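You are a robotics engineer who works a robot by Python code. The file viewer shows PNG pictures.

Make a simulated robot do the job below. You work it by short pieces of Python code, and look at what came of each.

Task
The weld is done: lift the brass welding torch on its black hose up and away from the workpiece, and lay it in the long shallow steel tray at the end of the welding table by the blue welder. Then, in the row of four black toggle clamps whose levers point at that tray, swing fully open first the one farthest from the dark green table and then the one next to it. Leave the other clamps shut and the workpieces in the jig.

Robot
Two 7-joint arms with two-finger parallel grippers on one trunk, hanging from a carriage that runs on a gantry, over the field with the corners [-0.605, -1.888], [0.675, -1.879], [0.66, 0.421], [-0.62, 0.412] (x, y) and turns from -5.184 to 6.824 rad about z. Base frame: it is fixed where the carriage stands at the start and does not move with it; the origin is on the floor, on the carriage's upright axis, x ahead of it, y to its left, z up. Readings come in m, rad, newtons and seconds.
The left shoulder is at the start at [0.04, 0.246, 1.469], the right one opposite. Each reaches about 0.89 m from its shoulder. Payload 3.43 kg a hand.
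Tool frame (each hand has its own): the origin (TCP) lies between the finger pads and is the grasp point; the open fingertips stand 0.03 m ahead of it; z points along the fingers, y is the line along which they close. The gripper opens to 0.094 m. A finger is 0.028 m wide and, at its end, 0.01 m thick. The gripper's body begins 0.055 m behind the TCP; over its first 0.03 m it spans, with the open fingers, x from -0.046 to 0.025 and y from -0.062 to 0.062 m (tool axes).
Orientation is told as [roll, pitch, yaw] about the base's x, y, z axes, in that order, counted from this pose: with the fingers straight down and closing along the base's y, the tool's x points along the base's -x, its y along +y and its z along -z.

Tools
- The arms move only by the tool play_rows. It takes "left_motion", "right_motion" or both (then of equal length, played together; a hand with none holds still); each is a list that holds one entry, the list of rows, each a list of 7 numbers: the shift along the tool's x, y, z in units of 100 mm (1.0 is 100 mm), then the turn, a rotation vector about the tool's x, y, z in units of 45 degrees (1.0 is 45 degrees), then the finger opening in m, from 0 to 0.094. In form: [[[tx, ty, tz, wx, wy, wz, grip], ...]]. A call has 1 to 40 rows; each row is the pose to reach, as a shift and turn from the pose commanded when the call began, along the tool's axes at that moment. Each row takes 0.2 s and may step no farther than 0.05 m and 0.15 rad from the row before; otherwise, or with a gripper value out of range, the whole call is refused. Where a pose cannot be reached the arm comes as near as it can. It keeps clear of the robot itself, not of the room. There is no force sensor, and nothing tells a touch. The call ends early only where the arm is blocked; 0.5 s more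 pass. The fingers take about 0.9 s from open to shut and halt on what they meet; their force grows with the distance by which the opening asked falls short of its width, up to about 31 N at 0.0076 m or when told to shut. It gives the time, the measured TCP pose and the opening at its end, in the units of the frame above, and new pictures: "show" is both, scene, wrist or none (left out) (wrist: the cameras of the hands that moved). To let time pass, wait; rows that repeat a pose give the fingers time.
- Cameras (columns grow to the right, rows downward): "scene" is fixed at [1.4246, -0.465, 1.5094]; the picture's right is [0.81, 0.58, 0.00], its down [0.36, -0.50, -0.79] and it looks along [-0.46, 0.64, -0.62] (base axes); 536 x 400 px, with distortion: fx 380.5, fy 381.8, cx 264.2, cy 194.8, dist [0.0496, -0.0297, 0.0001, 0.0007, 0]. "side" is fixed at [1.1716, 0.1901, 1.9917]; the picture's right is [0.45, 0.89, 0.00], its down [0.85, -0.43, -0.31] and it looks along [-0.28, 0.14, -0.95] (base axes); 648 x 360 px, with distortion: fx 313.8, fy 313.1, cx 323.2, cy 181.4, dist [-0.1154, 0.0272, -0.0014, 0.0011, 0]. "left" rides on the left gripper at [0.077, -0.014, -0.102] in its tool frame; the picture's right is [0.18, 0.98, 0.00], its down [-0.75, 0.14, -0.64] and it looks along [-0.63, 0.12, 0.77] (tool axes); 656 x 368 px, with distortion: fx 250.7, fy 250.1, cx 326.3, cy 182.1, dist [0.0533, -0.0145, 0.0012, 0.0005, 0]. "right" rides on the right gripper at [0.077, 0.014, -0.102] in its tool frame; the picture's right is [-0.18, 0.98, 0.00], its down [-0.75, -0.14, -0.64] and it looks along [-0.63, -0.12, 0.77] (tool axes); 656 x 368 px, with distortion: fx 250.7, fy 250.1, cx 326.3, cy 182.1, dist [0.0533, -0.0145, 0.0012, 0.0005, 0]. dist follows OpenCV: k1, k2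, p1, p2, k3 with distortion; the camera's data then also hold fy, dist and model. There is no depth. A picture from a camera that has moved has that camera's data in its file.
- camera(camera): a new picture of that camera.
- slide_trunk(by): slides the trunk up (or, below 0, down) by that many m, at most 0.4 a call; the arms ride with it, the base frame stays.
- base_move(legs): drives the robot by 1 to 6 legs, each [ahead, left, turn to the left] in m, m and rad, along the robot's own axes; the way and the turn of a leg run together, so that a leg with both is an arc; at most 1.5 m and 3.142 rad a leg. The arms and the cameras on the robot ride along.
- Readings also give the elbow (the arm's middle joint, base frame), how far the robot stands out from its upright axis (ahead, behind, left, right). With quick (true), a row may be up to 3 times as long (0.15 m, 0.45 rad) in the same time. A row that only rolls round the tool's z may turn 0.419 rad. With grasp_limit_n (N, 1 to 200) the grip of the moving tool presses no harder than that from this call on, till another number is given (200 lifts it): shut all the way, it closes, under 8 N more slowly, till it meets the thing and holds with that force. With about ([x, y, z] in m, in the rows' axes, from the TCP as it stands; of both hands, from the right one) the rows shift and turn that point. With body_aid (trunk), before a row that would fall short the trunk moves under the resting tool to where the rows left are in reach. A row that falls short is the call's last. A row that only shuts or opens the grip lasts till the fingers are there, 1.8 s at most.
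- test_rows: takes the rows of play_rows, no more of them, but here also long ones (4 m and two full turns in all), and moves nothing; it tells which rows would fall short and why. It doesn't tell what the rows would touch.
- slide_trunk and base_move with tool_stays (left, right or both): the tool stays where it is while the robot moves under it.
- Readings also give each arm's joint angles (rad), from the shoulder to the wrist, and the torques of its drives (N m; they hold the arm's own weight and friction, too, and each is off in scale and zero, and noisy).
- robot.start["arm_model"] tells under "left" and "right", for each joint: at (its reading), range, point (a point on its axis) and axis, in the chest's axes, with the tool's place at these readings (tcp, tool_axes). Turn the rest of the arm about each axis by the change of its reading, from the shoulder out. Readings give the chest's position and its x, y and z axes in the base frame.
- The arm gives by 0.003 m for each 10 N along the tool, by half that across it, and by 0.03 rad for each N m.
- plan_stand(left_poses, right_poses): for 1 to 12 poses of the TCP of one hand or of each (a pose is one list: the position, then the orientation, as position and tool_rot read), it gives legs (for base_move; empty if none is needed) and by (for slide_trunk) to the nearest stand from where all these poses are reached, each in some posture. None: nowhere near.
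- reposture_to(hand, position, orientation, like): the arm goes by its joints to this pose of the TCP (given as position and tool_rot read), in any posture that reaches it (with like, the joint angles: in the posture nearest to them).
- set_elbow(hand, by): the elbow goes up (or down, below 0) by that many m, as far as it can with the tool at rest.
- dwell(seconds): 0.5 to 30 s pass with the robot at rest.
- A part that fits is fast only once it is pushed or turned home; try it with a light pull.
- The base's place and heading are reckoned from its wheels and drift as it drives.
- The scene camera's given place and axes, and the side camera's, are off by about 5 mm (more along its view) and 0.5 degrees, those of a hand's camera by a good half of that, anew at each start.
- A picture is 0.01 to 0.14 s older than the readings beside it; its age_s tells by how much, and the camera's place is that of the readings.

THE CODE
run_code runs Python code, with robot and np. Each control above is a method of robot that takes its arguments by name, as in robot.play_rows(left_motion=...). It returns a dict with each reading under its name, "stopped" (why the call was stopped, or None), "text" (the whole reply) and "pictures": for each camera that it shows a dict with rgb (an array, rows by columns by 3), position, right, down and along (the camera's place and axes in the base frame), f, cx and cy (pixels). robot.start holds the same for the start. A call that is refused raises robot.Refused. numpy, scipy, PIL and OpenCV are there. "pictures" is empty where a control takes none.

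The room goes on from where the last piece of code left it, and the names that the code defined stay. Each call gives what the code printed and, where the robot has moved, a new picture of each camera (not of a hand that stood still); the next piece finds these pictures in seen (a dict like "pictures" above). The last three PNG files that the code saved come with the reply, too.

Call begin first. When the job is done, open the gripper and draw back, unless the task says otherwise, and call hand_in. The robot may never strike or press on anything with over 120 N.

Request:
begin()

```text
The code runs in /workdir/runs/start0.
t: 0.0
left_position: [0.3912, 0.3876, 0.9747]
left_tool_rot: [0.0, 0.0, 0.0]
left_opening: 0.0939
left_joint angles: [-0.038, -0.023, 0.396, 1.799, -0.037, -1.754, -0.361]
left_joint torques: [6.79, 4.47, -1.31, 8.9, 0.04, 0.05, -0.05]
left_elbow: [0.0572, 0.2498, 1.1273]
right_position: [0.4538, -0.0902, 0.9684]
right_tool_rot: [0.0, 0.0, 0.001]
right_opening: 0.0942
right_joint angles: [0.143, -0.04, -0.389, 1.566, 0.115, -1.714, 0.278]
right_joint torques: [16.3, -3.7, 1.1, 6.26, -0.11, 0.24, 0.0]
right_elbow: [0.1163, -0.2227, 1.1371]
trunk travel left (down, up): [-0.622, 0.159]
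robot x, y, heading: [-0.0001, -0.001, -0.001]
stands out: [0.502, 0.094, 0.449, 0.307]
chest position: [0.0001, -0.0003, 1.4688]
chest axes: [[1.0, 0.0, 0.0], [0.0, 1.0, 0.0], [0.0, 0.0, 1.0]]
at 0 s; pictures: scene, right, left, side
```

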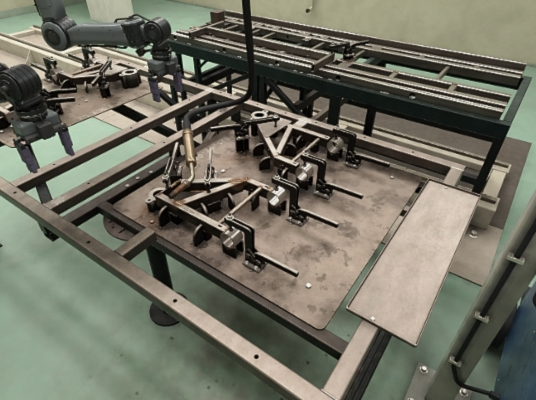

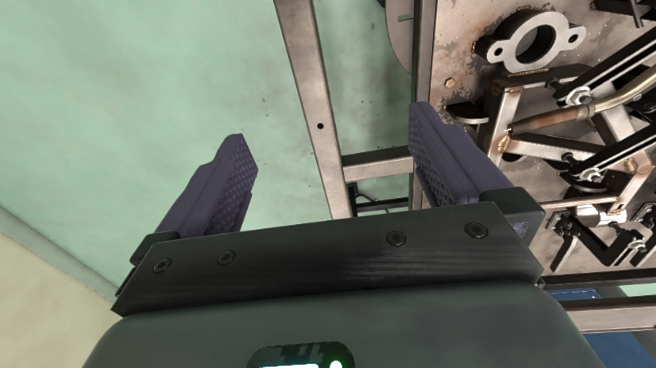

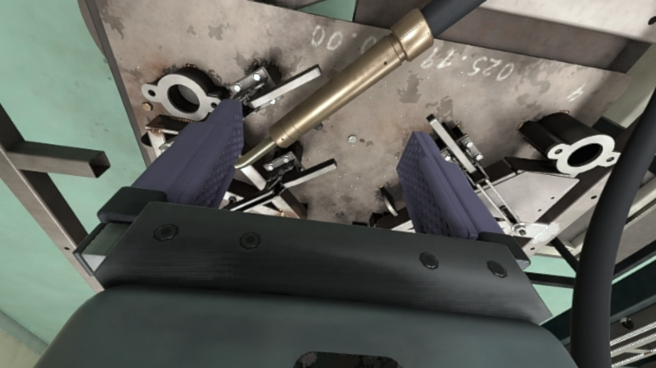

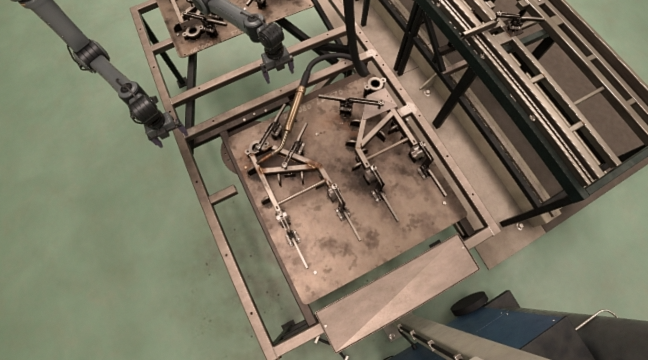

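```python
import cv2, json, os
from PIL import Image
print(robot.start.keys())
print(robot.start['text'])
print(json.dumps(robot.start['arm_model'],default=str))
for k,p in robot.start['pictures'].items():
    print(k,{a:b for a,b in p.items() if a!='rgb'})
def up(p,name,box=None,s=3):
    im=Image.fromarray(p['rgb'] if isinstance(p,dict) else p)
    if box: im=im.crop(box)
    im=im.resize((int(im.width*s),int(im.height*s)),Image.BICUBIC); im.save(name)
P0=robot.start['pictures']
up(P0['scene'],'a.png',s=3); up(P0['side'],'b.png',(150,0,560,360),s=4)
```

```text
dict_keys(['stopped', 'text', 't', 'left_position', 'left_tool_rot', 'left_opening', 'left_joint angles', 'left_joint torques', 'left_elbow', 'right_position', 'right_tool_rot', 'right_opening', 'right_joint angles', 'right_joint torques', 'right_elbow', 'trunk travel left (down, up)', 'robot x, y, heading', 'stands out', 'chest position', 'chest axes', 'pictures', 'arm_model'])
t: 0.0
left_position: [0.3912, 0.3876, 0.9747]
left_tool_rot: [0.0, 0.0, 0.0]
left_opening: 0.0939
left_joint angles: [-0.038, -0.023, 0.396, 1.799, -0.037, -1.754, -0.361]
left_joint torques: [6.79, 4.47, -1.31, 8.9, 0.04, 0.05, -0.05]
left_elbow: [0.0572, 0.2498, 1.1273]
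right_position: [0.4538, -0.0902, 0.9684]
right_tool_rot: [0.0, 0.0, 0.001]
right_opening: 0.0942
right_joint angles: [0.143, -0.04, -0.389, 1.566, 0.115, -1.714, 0.278]
right_joint torques: [16.3, -3.7, 1.1, 6.26, -0.11, 0.24, 0.0]
right_elbow: [0.1163, -0.2227, 1.1371]
trunk travel left (down, up): [-0.622, 0.159]
robot x, y, heading: [-0.0001, -0.001, -0.001]
stands out: [0.502, 0.094, 0.449, 0.307]
chest position: [0.0001, -0.0003, 1.4688]
chest axes: [[1.0, 0.0, 0.0], [0.0, 1.0, 0.0], [0.0, 0.0, 1.0]]
{"left": {"at": [-0.03857, -0.02321, 0.39549, 1.79874, -0.03613, -1.75423, -0.36059], "range": [[-1.15192, 2.96706], [-0.40143, 2.56563], [-2.56563, 2.56563], [0.03491, 2.51327], [-1.46608, 1.46608], [-2.00713, 2.00713], [-3.00197, 3.00197]], "point": [[0.04, 0.1732, 0.0], [0.04, 0.2462, 0.0], [0.0361, 0.2438, -0.1015], [0.0557, 0.2503, -0.3398], [0.3177, 0.3601, -0.319], [0.3896, 0.3872, -0.3048], [0.3896, 0.3872, -0.3598]], "axis": [[0.0, -1.0, 0.0], [0.9993, 0.0, -0.0386], [0.0386, 0.0233, 0.999], [0.3859, -0.9225, 0.0066], [-0.1706, -0.0644, 0.9832], [0.3529, -0.9357, 0.0], [0.0001, 0.0, 1.0]], "slides": [false, false, false, false, false, false, false], "tcp": [0.3896, 0.3872, -0.4948], "tool_axes": [[-1.0, 0.0, 0.0001], [0.0, 1.0, 0.0], [-0.0001, 0.0, -1.0]]}, "right": {"at": [0.14242, -0.04102, -0.39008, 1.56626, 0.11502, -1.71444, 0.27768], "range": [[-1.15192, 2.96706], [-0.40143, 2.56563], [-2.56563, 2.56563], [0.03491, 2.51327], [-1.46608, 1.46608], [-2.00713, 2.00713], [-3.00197, 3.00197]], "point": [[0.04, -0.1732, 0.0], [0.04, -0.2462, 0.0], [0.0544, -0.242, -0.1005], [0.1166, -0.2204, -0.3305], [0.3796, -0.1116, -0.3212], [0.454, -0.0904, -0.31], [0.454, -0.0904, -0.365]], "axis": [[0.0, -1.0, 0.0], [-0.9899, 0.0, -0.142], [0.1419, 0.041, -0.989], [0.3817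, -0.9241, 0.0164], [0.1376, 0.0392, -0.9897], [0.2743, -0.9617, 0.0], [0.0, 0.0, -1.0]], "slides": [false, false, false, false, false, false, false], "tcp": [0.454, -0.0904, -0.5], "tool_axes": [[-1.0, -0.0002, 0.0], [-0.0002, 1.0, 0.0], [0.0, 0.0, -1.0]]}}
scene {'position': array([ 1.4246, -0.465 ,  1.5094]), 'right': array([0.813 , 0.5822, 0.    ]), 'down': array([ 0.3598, -0.5025, -0.7861]), 'along': array([-0.4577,  0.6392, -0.618 ]), 'f': 380.5, 'cx': 264.2, 'cy': 194.8, 'fy': 381.8, 'dist': array([ 0.0496, -0.0297,  0.0001,  0.0007,  0.    ]), 'model': 'radial', 'age_s': 0.095}
right {'position': array([ 0.3775, -0.0751,  1.0713]), 'right': array([1.847e-01, 9.827e-01, 7.000e-04]), 'down': array([ 0.7536, -0.1421,  0.6418]), 'along': array([ 0.6309, -0.1181, -0.7669]), 'f': 250.7, 'cx': 326.3, 'cy': 182.1, 'fy': 250.1, 'dist': array([ 0.0533, -0.0145,  0.0012,  0.0005,  0.    ]), 'model': 'radial', 'age_s': 0.113}
left {'position': array([0.3128, 0.3724, 1.0756]), 'right': array([-0.1825,  0.9832, -0.0011]), 'down': array([0.7531, 0.1406, 0.6427]), 'along': array([ 0.6321,  0.1165, -0.7661]), 'f': 250.7, 'cx': 326.3, 'cy': 182.1, 'fy': 250.1, 'dist': array([ 0.0533, -0.0145,  0.0012,  0.0005,  0.    ]), 'model': 'radial', 'age_s': 0.09}
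side {'position': array([1.1716, 0.1901, 1.9917]), 'right': array([0.4502, 0.8929, 0.    ]), 'down': array([ 0.848 , -0.4275, -0.3134]), 'along': array([-0.2798,  0.1411, -0.9496]), 'f': 313.8, 'cx': 323.2, 'cy': 181.4, 'fy': 313.1, 'dist': array([-0.1154,  0.0272, -0.0014,  0.0011,  0.    ]), 'model': 'radial', 'age_s': 0.091}
at 0 s; pictures: a.png, b.png
```

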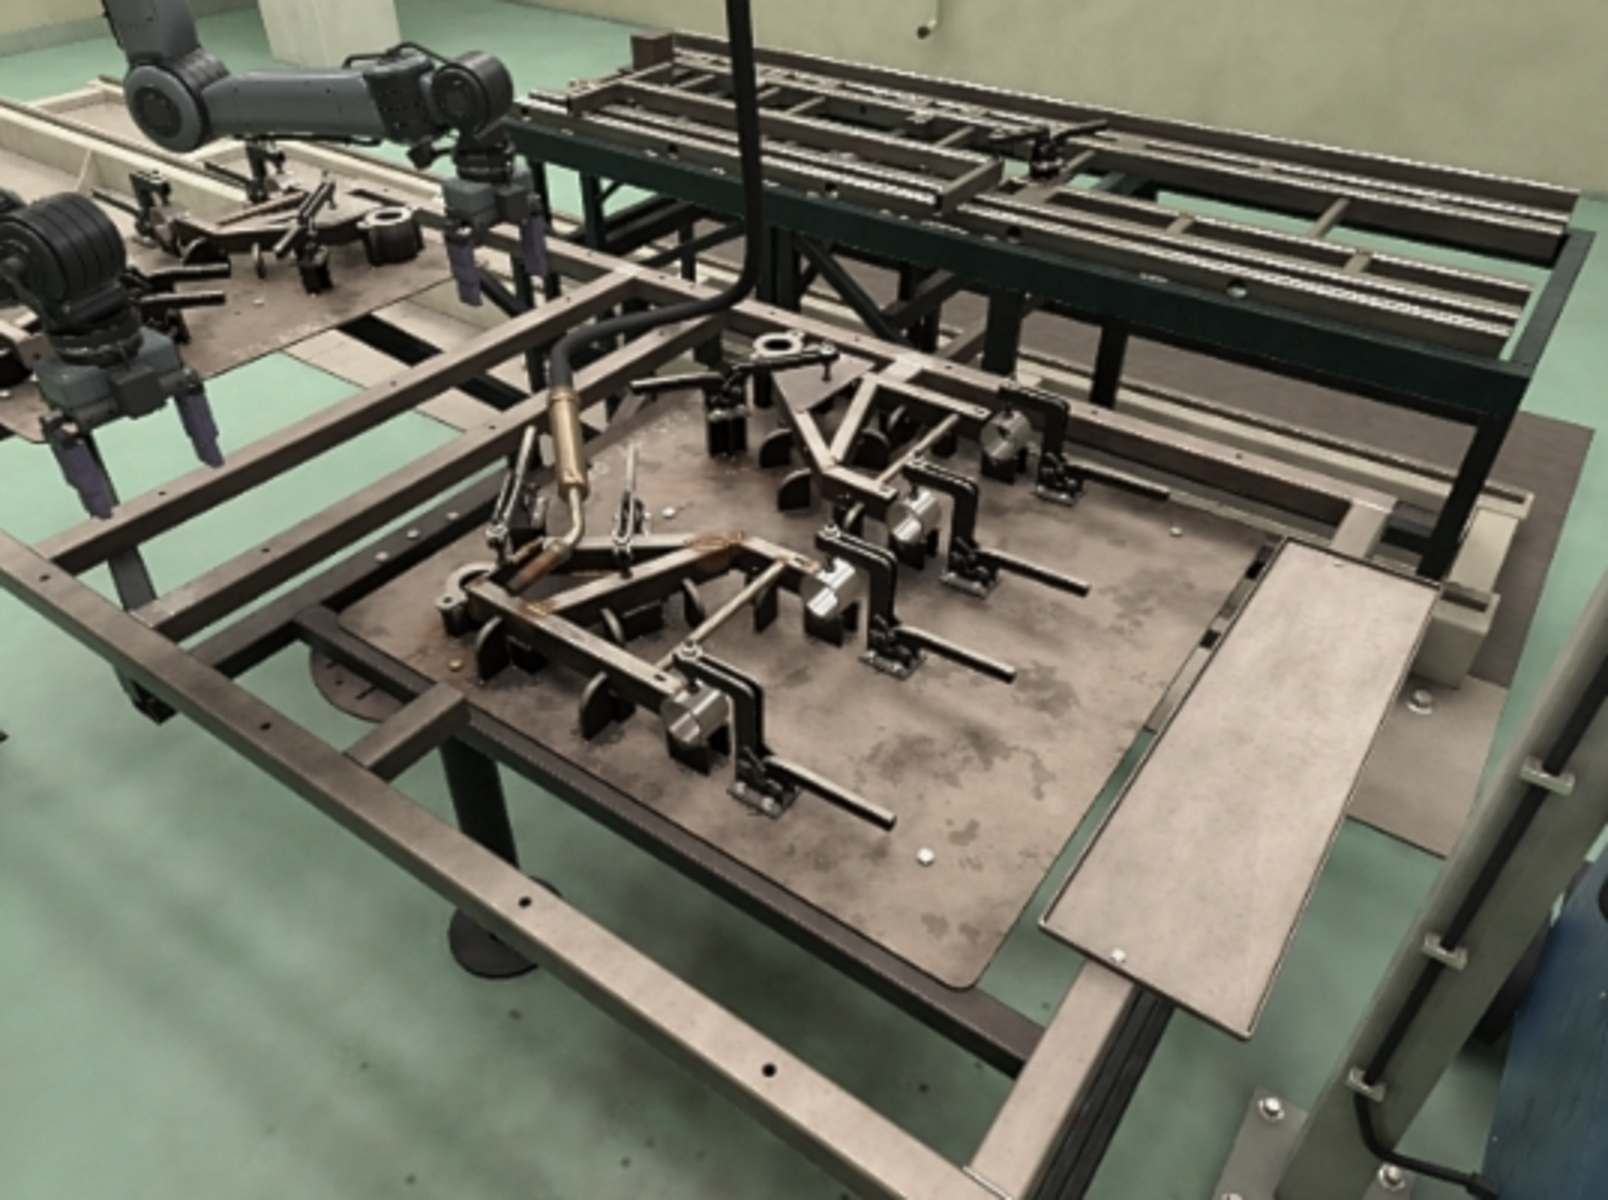

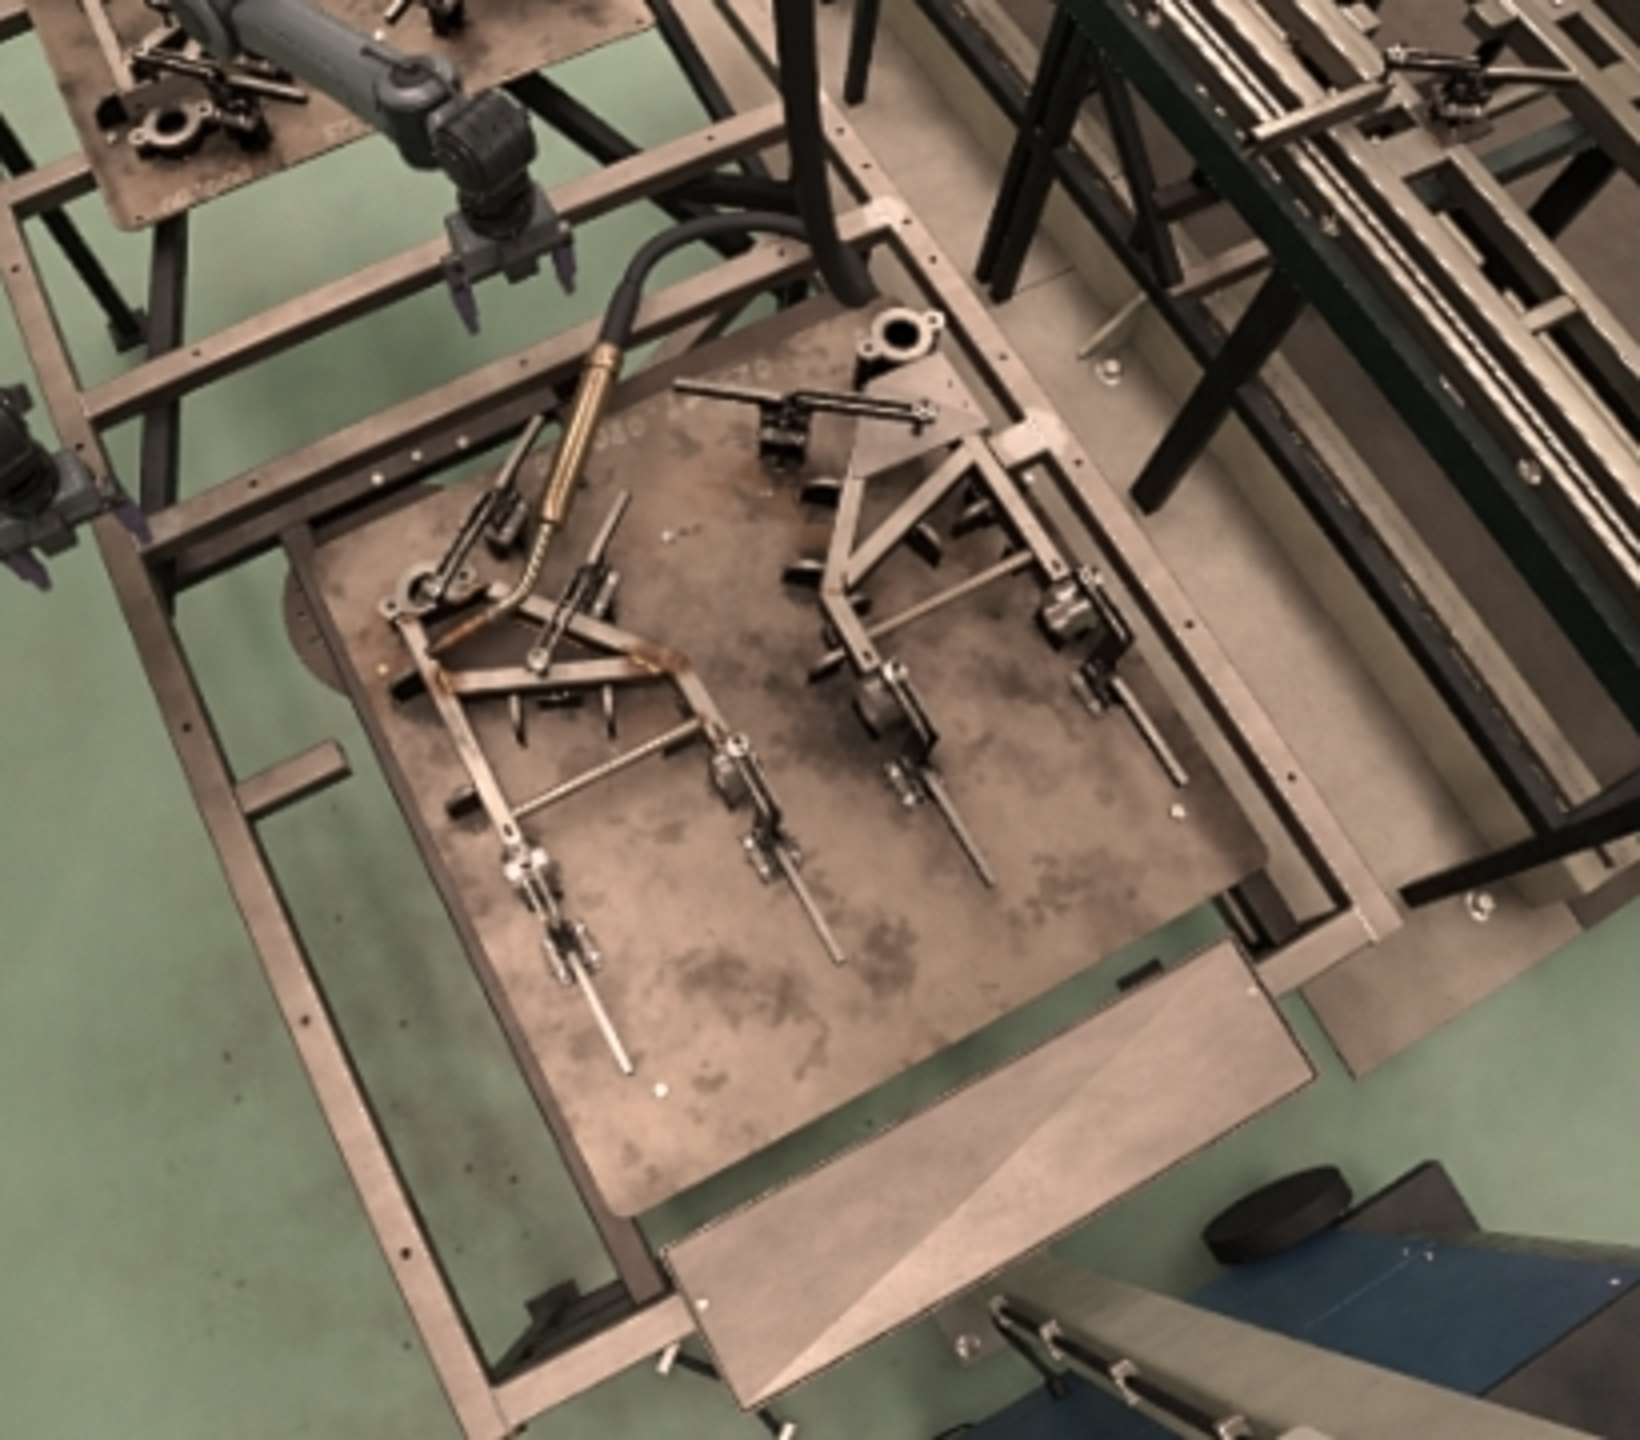

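```python
from scipy.spatial.transform import Rotation as Rot
np.set_printoptions(precision=4,suppress=True,linewidth=150)
def Kof(p): return np.array([[p['f'],0,p['cx']],[0,p.get('fy',p['f']),p['cy']],[0,0,1.]])
def Rc(p): return np.array([p['right'],p['down'],p['along']]).T
def ray(p,uv):
    x=cv2.undistortPointsIter(np.array([[uv]],float),Kof(p),np.array(p['dist'],float),None,None,(3,100,1e-9))[0,0]
    d=Rc(p)@np.array([x[0],x[1],1]); return np.array(p['position']),d/np.linalg.norm(d)
def proj(p,X):
    X=np.atleast_2d(np.array(X,float)); c=(X-np.array(p['position']))@Rc(p)
    return cv2.projectPoints(c,np.zeros(3),np.zeros(3),Kof(p),np.array(p['dist'],float))[0][:,0]
def tri(*obs):
    A=np.zeros((3,3));b=np.zeros(3);rs=[]
    for p,uv in obs:
        o,d=ray(p,uv);M=np.eye(3)-np.outer(d,d);A+=M;b+=M@o;rs.append((o,M))
    X=np.linalg.solve(A,b); return X,[round(float(np.linalg.norm(M@(X-o))),4) for o,M in rs]
def atz(p,uv,z):
    o,d=ray(p,uv);return o+d*(z-o[2])/d[2]
from PIL import ImageDraw
def zoom(p,name,box,s=6,pts=None,grid=20,gamma=1):
    a=p['rgb']
    if gamma!=1: a=(255*(a/255.)**gamma).astype(np.uint8)
    im=Image.fromarray(a).crop(box); im=im.resize((int(im.width*s),int(im.height*s)),Image.BICUBIC)
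    d=ImageDraw.Draw(im)
    if grid:
        for u in range(int(np.ceil(box[0]/grid))*grid,box[2],grid):
            x=(u-box[0]+.5)*s; d.line([x,0,x,10],fill=(255,255,0)); d.text((x+2,10),str(u),fill=(255,255,0))
            for v in range(int(np.ceil(box[1]/grid))*grid,box[3],grid):
                y=(v-box[1]+.5)*s; d.ellipse([x-1,y-1,x+1,y+1],fill=(0,255,255))
        for v in range(int(np.ceil(box[1]/grid))*grid,box[3],grid):
            y=(v-box[1]+.5)*s; d.line([0,y,10,y],fill=(255,255,0)); d.text((12,y-4),str(v),fill=(255,255,0))
    if pts is not None:
        for u,v in proj(p,pts):
            x=(u-box[0]+.5)*s;y=(v-box[1]+.5)*s; d.ellipse([x-3,y-3,x+3,y+3],outline=(255,0,0))
    im.save(name)
sc=lambda x,y:(P0['scene'],((x+.5)/3-.5,(y+.5)/3-.5))
sd=lambda x,y:(P0['side'],((x+.5)/4-.5+150,(y+.5)/4-.5))
for n,a,b in [('lever1 tip',(890,822),(628,1070)),('lever2 tip',(1012,675),(841,961)),('lever3',(1086,589),(992,884)),('lever4',(1167,495),(1184,781)),
 ('bolt',(925,856),(660,1089)),('bolt2',(1175,531),(1177,811)),('bolt3',(669,513),(667,536)),
 ('trayA',(1041,923),(662,1251)),('trayB',(1249,1037),(748,1410)),('trayC',(1441,586),(1315,1076)),('trayD',(1285,538),(1232,940)),
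 ('handle rear',(562,392),(606,349)),('handle front',(574,487),(551,518)),('tip',(508,590),(437,648)),('spindle1',(688,652),(522,858)),('spindle2',(830,532),(738,742)),
 ('hole',(524,902),(305,1020)),('hole',(768,1070),(405,1253))]:
    print(n,*tri(sc(*a),sd(*b)))
zoom(P0['scene'],'a.png',(130,80,290,240),8,gamma=.7)
zoom(P0['scene'],'b.png',(200,160,360,300),8,gamma=.7)
zoom(P0['left'],'c.png',(100,0,500,230),4,gamma=.8)
```

```text
lever1 tip [1.0856 0.1594 0.6755] [0.0022, 0.0022]
lever2 tip [1.0856 0.4071 0.6754] [0.0023, 0.0023]
lever3 [1.0875 0.5908 0.6755] [0.0025, 0.0025]
lever4 [1.0868 0.8456 0.6686] [0.0032, 0.0032]
bolt [1.1153 0.1797 0.6273] [0.0022, 0.0022]
bolt2 [1.1097 0.8409 0.6228] [0.0028, 0.0028]
bolt3 [0.5414 0.4737 0.6305] [0.0029, 0.0029]
trayA [1.2568 0.1134 0.7139] [0.0016, 0.0016]
trayB [1.4248 0.1202 0.7048] [0.002, 0.002]
trayC [1.4173 0.7753 0.7129] [0.004, 0.004]
trayD [1.2543 0.7742 0.7106] [0.0011, 0.0011]
handle rear [0.3375 0.4964 0.7387] [0.0028, 0.0028]
handle front [0.5049 0.3467 0.7257] [0.0018, 0.0018]
tip [0.5824 0.1666 0.7128] [0.0028, 0.0028]
spindle1 [0.8554 0.1558 0.7692] [0.0018, 0.0018]
spindle2 [0.8474 0.4063 0.7651] [0.0029, 0.0029]
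hole [ 0.896  -0.1148  0.7077] [0.0001, 0.0001]
hole [ 1.1484 -0.1129  0.7051] [0.0006, 0.0006]
at 0 s; pictures: a.png, b.png, c.png
```

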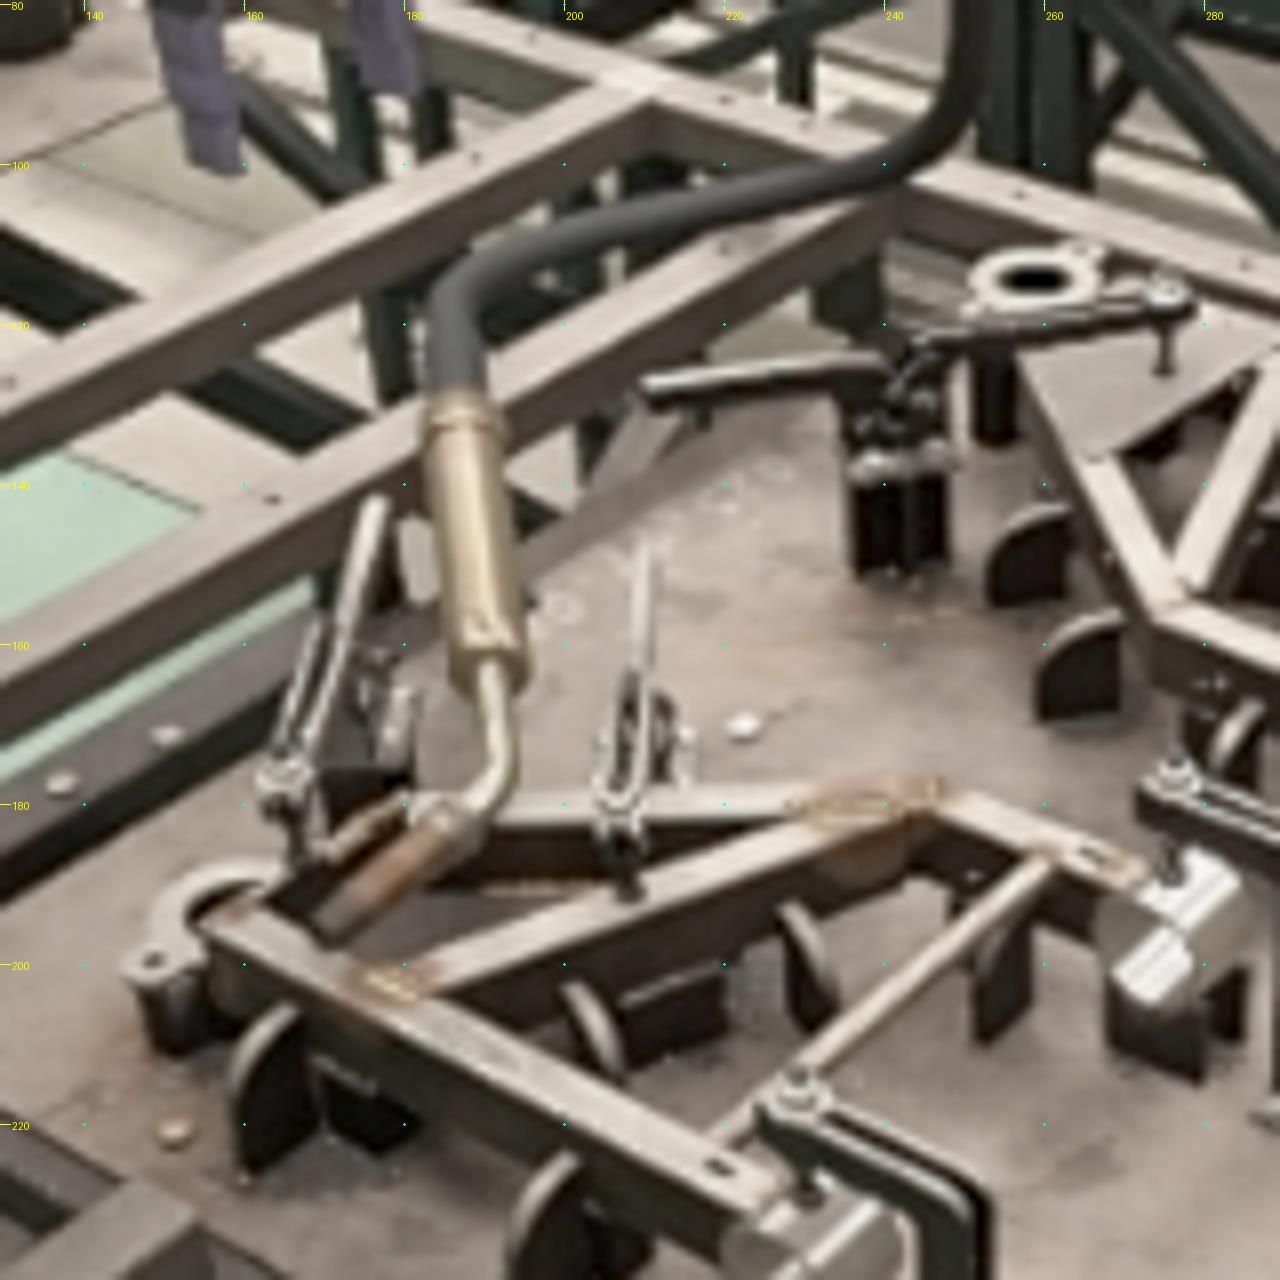

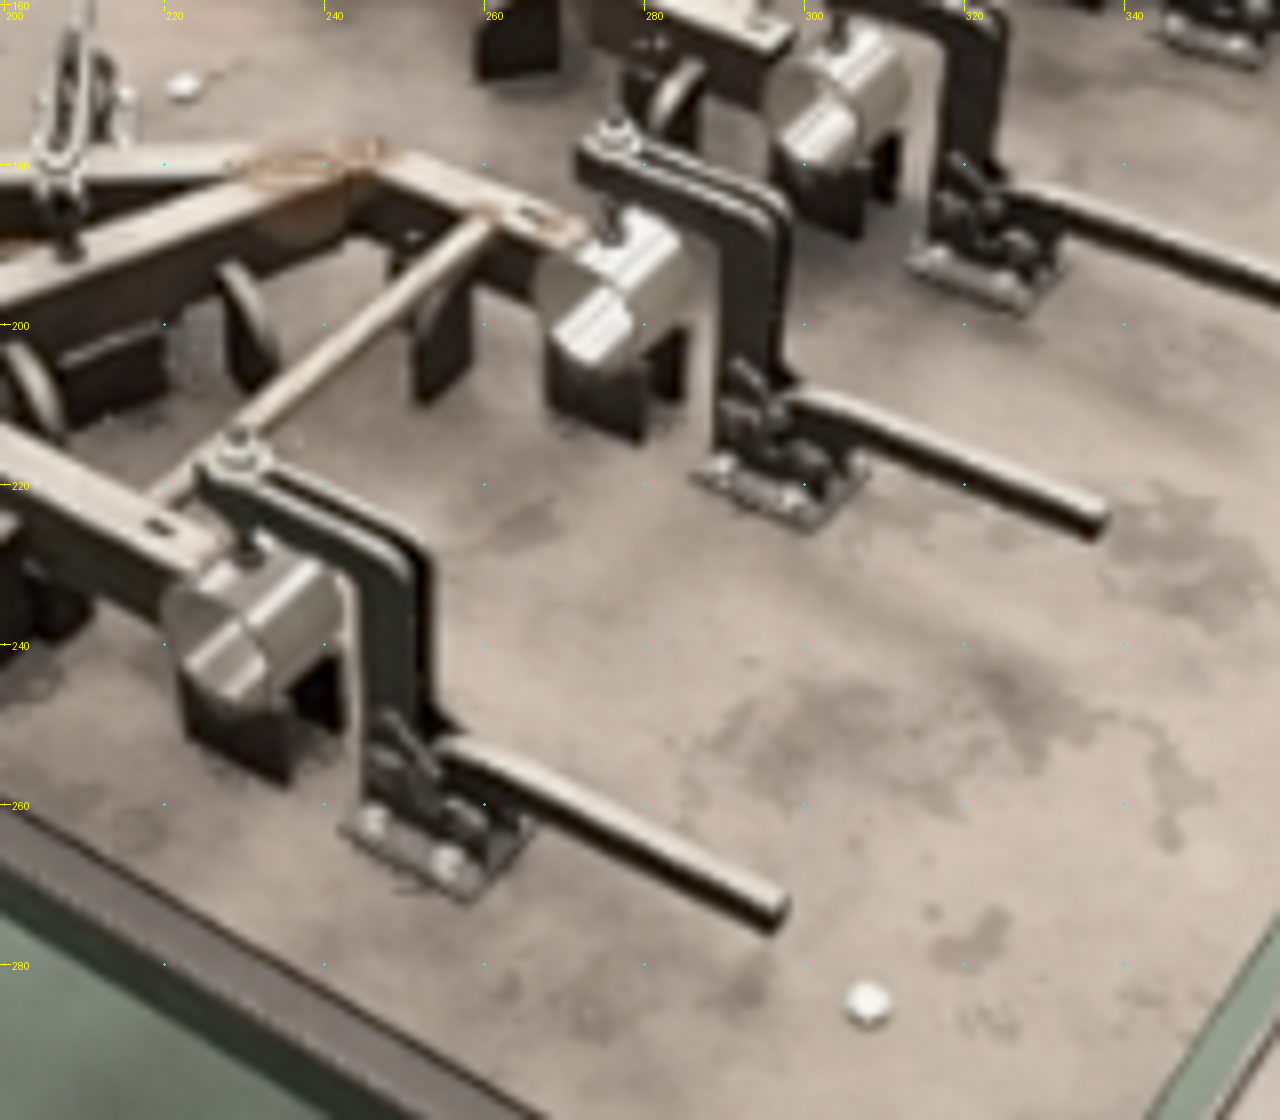

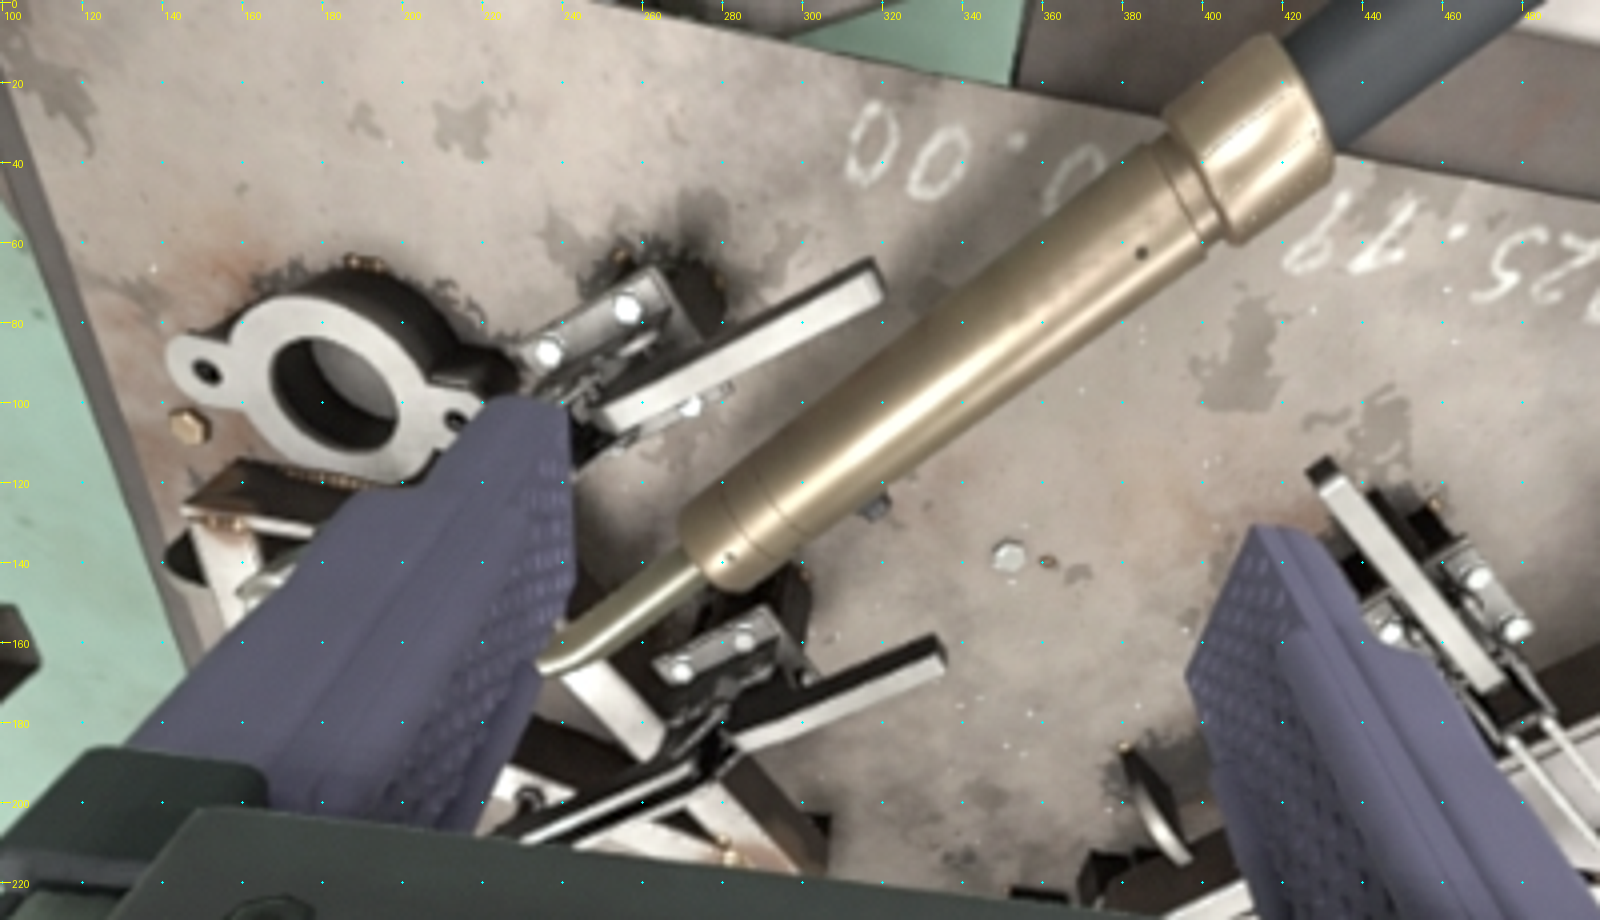

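```python
zoom(P0['side'],'a.png',(240,0,400,180),7,gamma=.6)
zoom(P0['scene'],'b.png',(150,0,330,150),7,gamma=.6)
print(tri((P0['left'],(426,22)),(P0['scene'],(186.7,128.5)),(P0['side'],(301.5,86))))
print(tri((P0['left'],(277,138)),(P0['scene'],(191,163)),(P0['side'],(287.2,129.5))))
print(tri((P0['left'],(352,138)),(P0['scene'],(222.3,170.3)),sd(667,536)))
print(tri((P0['left'],(147,106)),(P0['scene'],(151.3,221)),sd(383,668)))
zoom(P0['right'],'c.png',(420,0,656,300),4,gamma=.8)
```

```text
(array([0.339 , 0.4938, 0.7469]), [0.0057, 0.0035, 0.0033])
(array([0.5164, 0.3373, 0.7366]), [0.0045, 0.0055, 0.0076])
(array([0.548 , 0.4679, 0.6413]), [0.0021, 0.0034, 0.0044])
(array([0.5517, 0.0976, 0.6432]), [0.0028, 0.0043, 0.0051])
at 0 s; pictures: a.png, b.png, c.png
```

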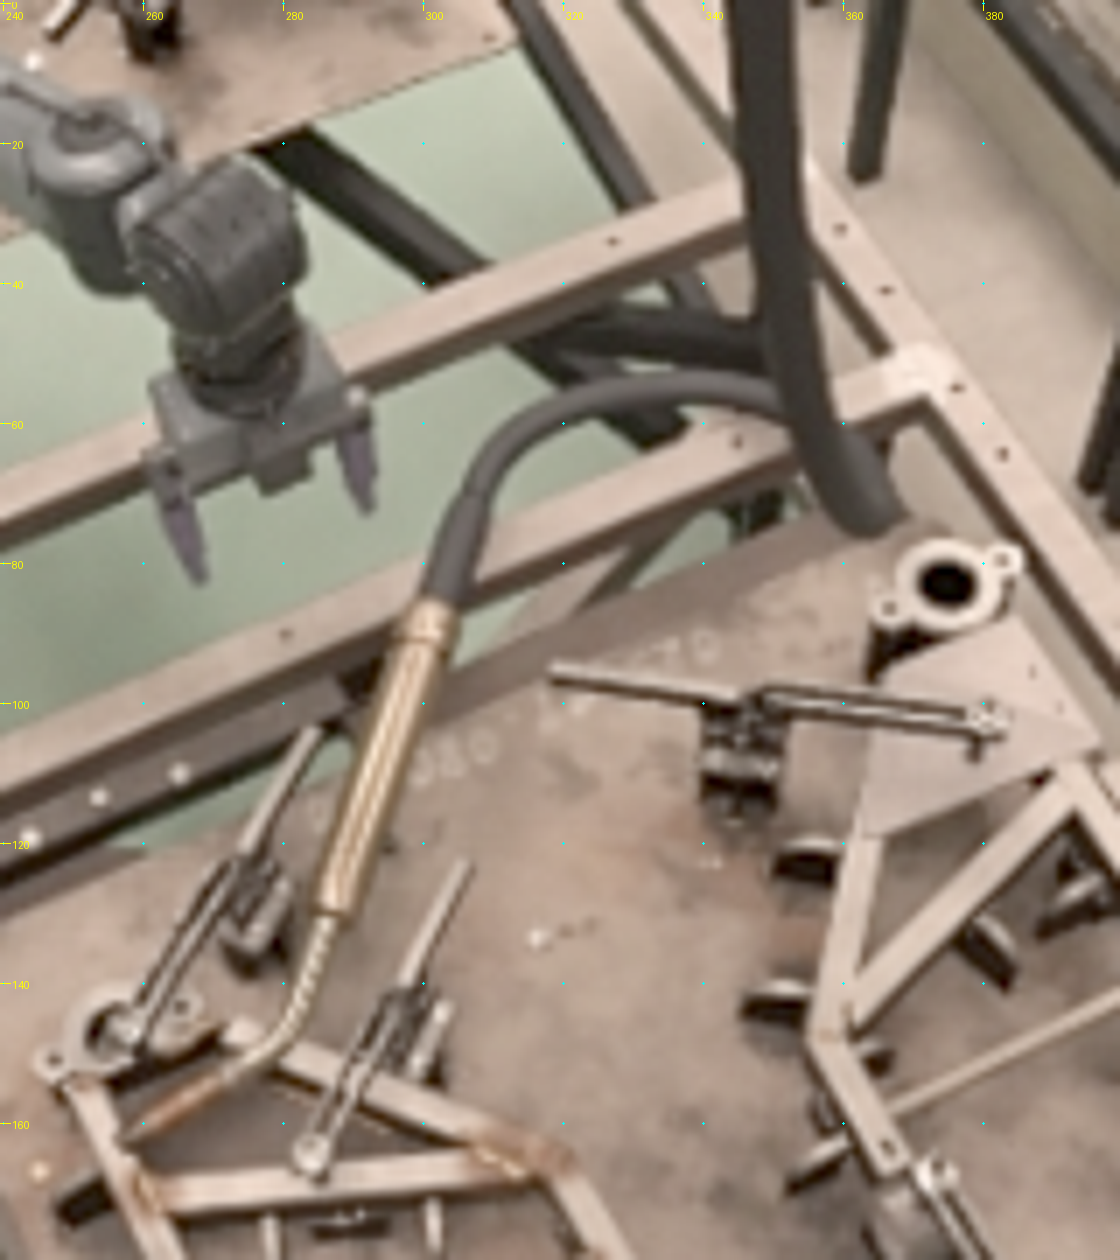

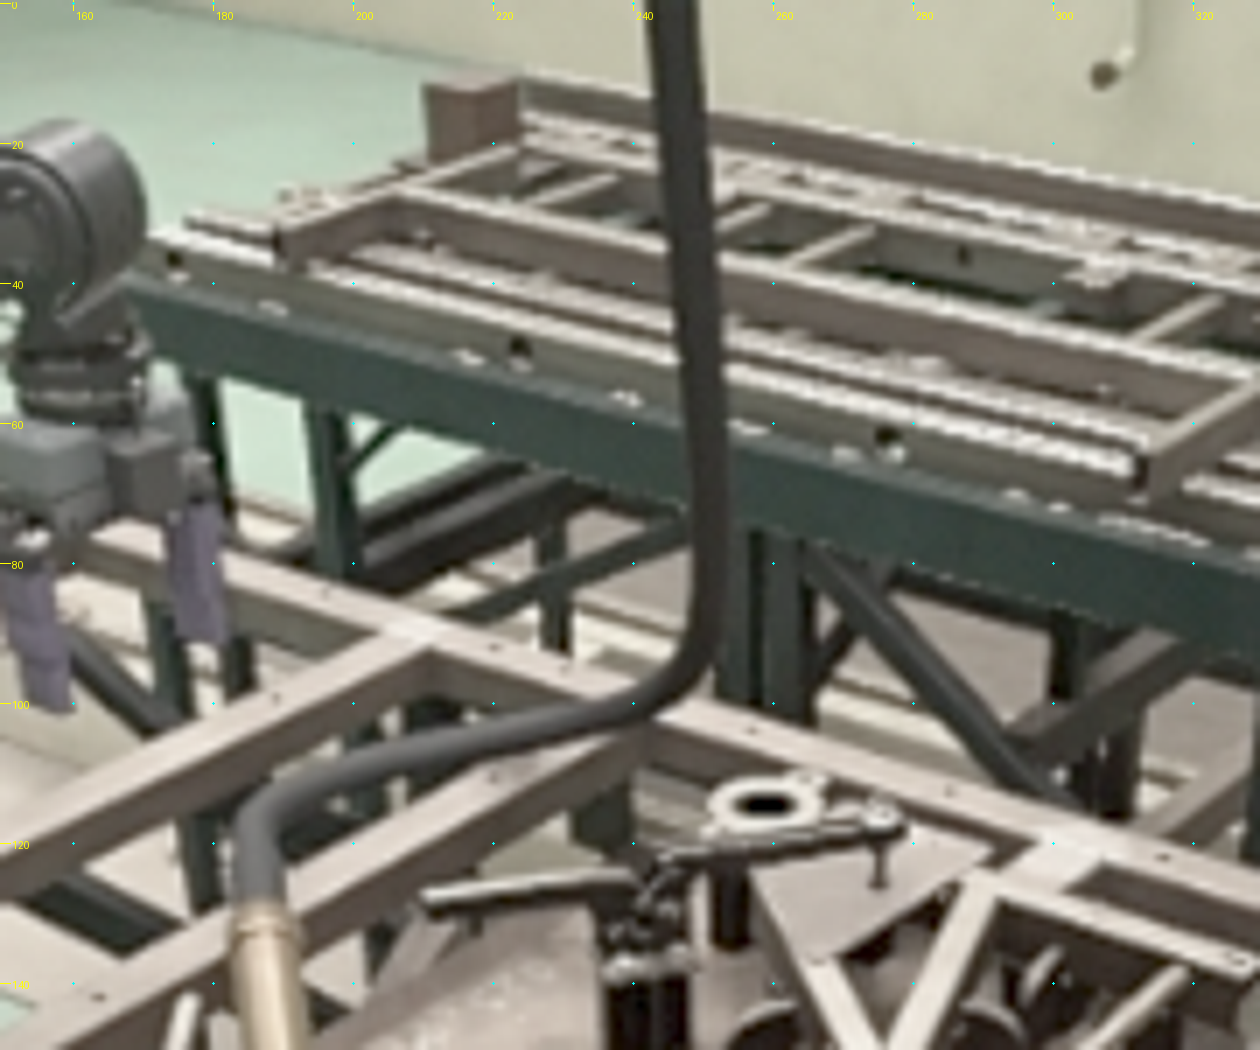

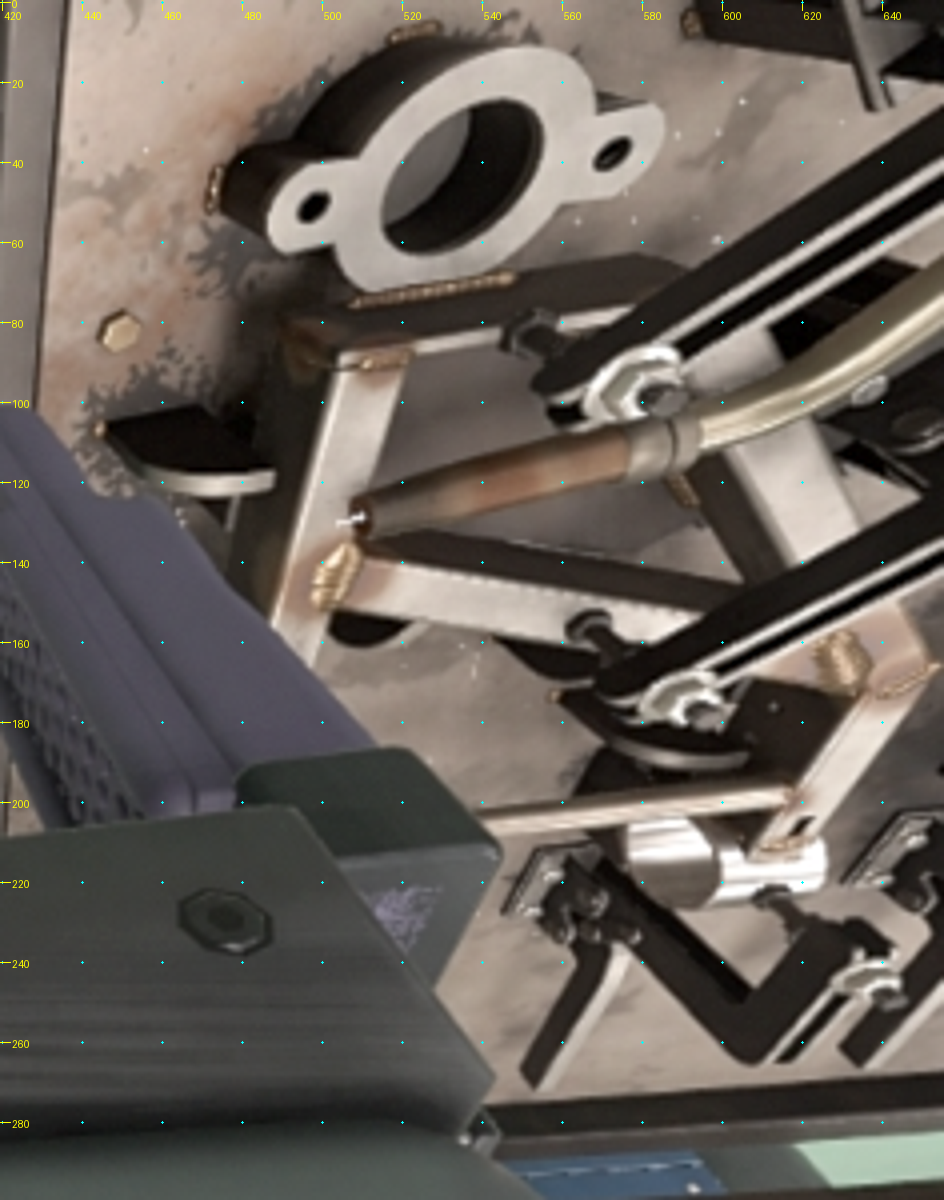

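```python
from scipy.interpolate import splprep, splev
def curve(pts,n=300):
    t,u=splprep(np.array(pts,float).T,s=0,k=min(3,len(pts)-1)); return np.array(splev(np.linspace(0,1,n),t)).T
hs=[(186.7,128),(186.5,119),(190,113),(202,108),(220,104.5),(237,101),(246,97),(250,90),(251,75),(250,50),(248,25),(245.5,0)]
hd=[(301.5,84),(305,75),(311,65),(321,57.5),(335,54.5),(348,56.5),(358,63),(364,71),(362,73),(357,66),(353,55),(351,40),(349.5,20),(348.5,0)]
cd=curve(hd,120)
for uv in hs:
    rs=[tri((P0['scene'],uv),(P0['side'],q)) for q in cd]
    e=np.array([r[1][0] for r in rs])
    idx=[i for i in range(len(e)) if (i==0 or e[i]<=e[i-1]) and (i==len(e)-1 or e[i]<=e[i+1]) and e[i]<0.02]
    print(uv,[(i,rs[i][0].round(3).tolist(),e[i]) for i in idx])
for uv in [(655,100),(615,180),(595,260),(592,360)]:
    rs=[tri((P0['left'],uv),(P0['side'],q)) for q in cd]
    e=np.array([r[1][0] for r in rs])
    idx=[i for i in range(len(e)) if (i==0 or e[i]<=e[i-1]) and (i==len(e)-1 or e[i]<=e[i+1]) and e[i]<0.02]
    print(uv,[(i,rs[i][0].round(3).tolist(),e[i]) for i in idx])
# post
for z in [0,.7,1,1.3]:
    print(z,atz(P0['side'],(404,326),z),atz(P0['scene'],(455,361),z))
up(P0['side'],'a.png',s=2.5)
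```

```text
(186.7, 128) [(0, [0.328, 0.504, 0.743], np.float64(0.0038)), (24, [0.104, 0.707, 0.583], np.float64(0.0002)), (110, [-0.548, 1.286, 0.126], np.float64(0.0004))]
(186.5, 119) [(3, [0.336, 0.507, 0.785], np.float64(0.0002)), (20, [0.188, 0.64, 0.685], np.float64(0.0004)), (113, [-0.482, 1.238, 0.24], np.float64(0.0002))]
(190, 113) [(0, [0.39, 0.48, 0.838], np.float64(0.0015)), (22, [0.213, 0.642, 0.722], np.float64(0.0007)), (111, [-0.347, 1.155, 0.358], np.float64(0.0003))]
(202, 108) [(33, [0.214, 0.72, 0.717], np.float64(0.0005)), (99, [-0.062, 0.992, 0.536], np.float64(0.0004))]
(220, 104.5) [(46, [0.269, 0.788, 0.724], np.float64(0.0007)), (81, [0.227, 0.834, 0.695], np.float64(0.0002))]
(237, 101) [(56, [0.367, 0.797, 0.764], np.float64(0.0002)), (68, [0.393, 0.765, 0.783], np.float64(0.0004))]
(246, 97) [(62, [0.442, 0.765, 0.816], np.float64(0.0033))]
(250, 90) [(62, [0.477, 0.742, 0.865], np.float64(0.0077))]
(251, 75) [(62, [0.525, 0.698, 0.951], np.float64(0.002))]
(250, 50) [(56, [0.564, 0.648, 1.066], np.float64(0.0001)), (68, [0.581, 0.627, 1.074], np.float64(0.0002))]
(248, 25) [(51, [0.605, 0.588, 1.168], np.float64(0.0004)), (74, [0.604, 0.59, 1.167], np.float64(0.0004))]
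(245.5, 0) [(44, [0.64, 0.534, 1.254], np.float64(0.0003)), (84, [0.614, 0.566, 1.246], np.float64(0.0002))]
(655, 100) [(27, [0.343, 0.61, 0.899], np.float64(0.0001)), (57, [0.368, 0.805, 0.754], np.float64(0.0003)), (70, [0.365, 0.775, 0.774], np.float64(0.0015))]
(615, 180) [(23, [0.382, 0.567, 0.949], np.float64(0.0005)), (62, [0.448, 0.757, 0.829], np.float64(0.0009)), (67, [0.441, 0.735, 0.842], np.float64(0.0007))]
(595, 260) [(22, [0.413, 0.547, 0.989], np.float64(0.0004)), (64, [0.502, 0.704, 0.913], np.float64(0.001))]
(592, 360) [(23, [0.444, 0.538, 1.03], np.float64(0.0002)), (63, [0.551, 0.672, 0.993], np.float64(0.0003)), (66, [0.544, 0.663, 0.995], np.float64(0.0002))]
0 [1.6158 0.5057 0.    ] [ 1.5782  0.6593 -0.    ]
0.7 [1.4597 0.3948 0.7   ] [1.507  0.1379 0.7   ]
1 [1.3928 0.3472 1.    ] [ 1.4765 -0.0856  1.    ]
1.3 [1.3259 0.2997 1.3   ] [ 1.4459 -0.309   1.3   ]
at 0 s; pictures: a.png
```

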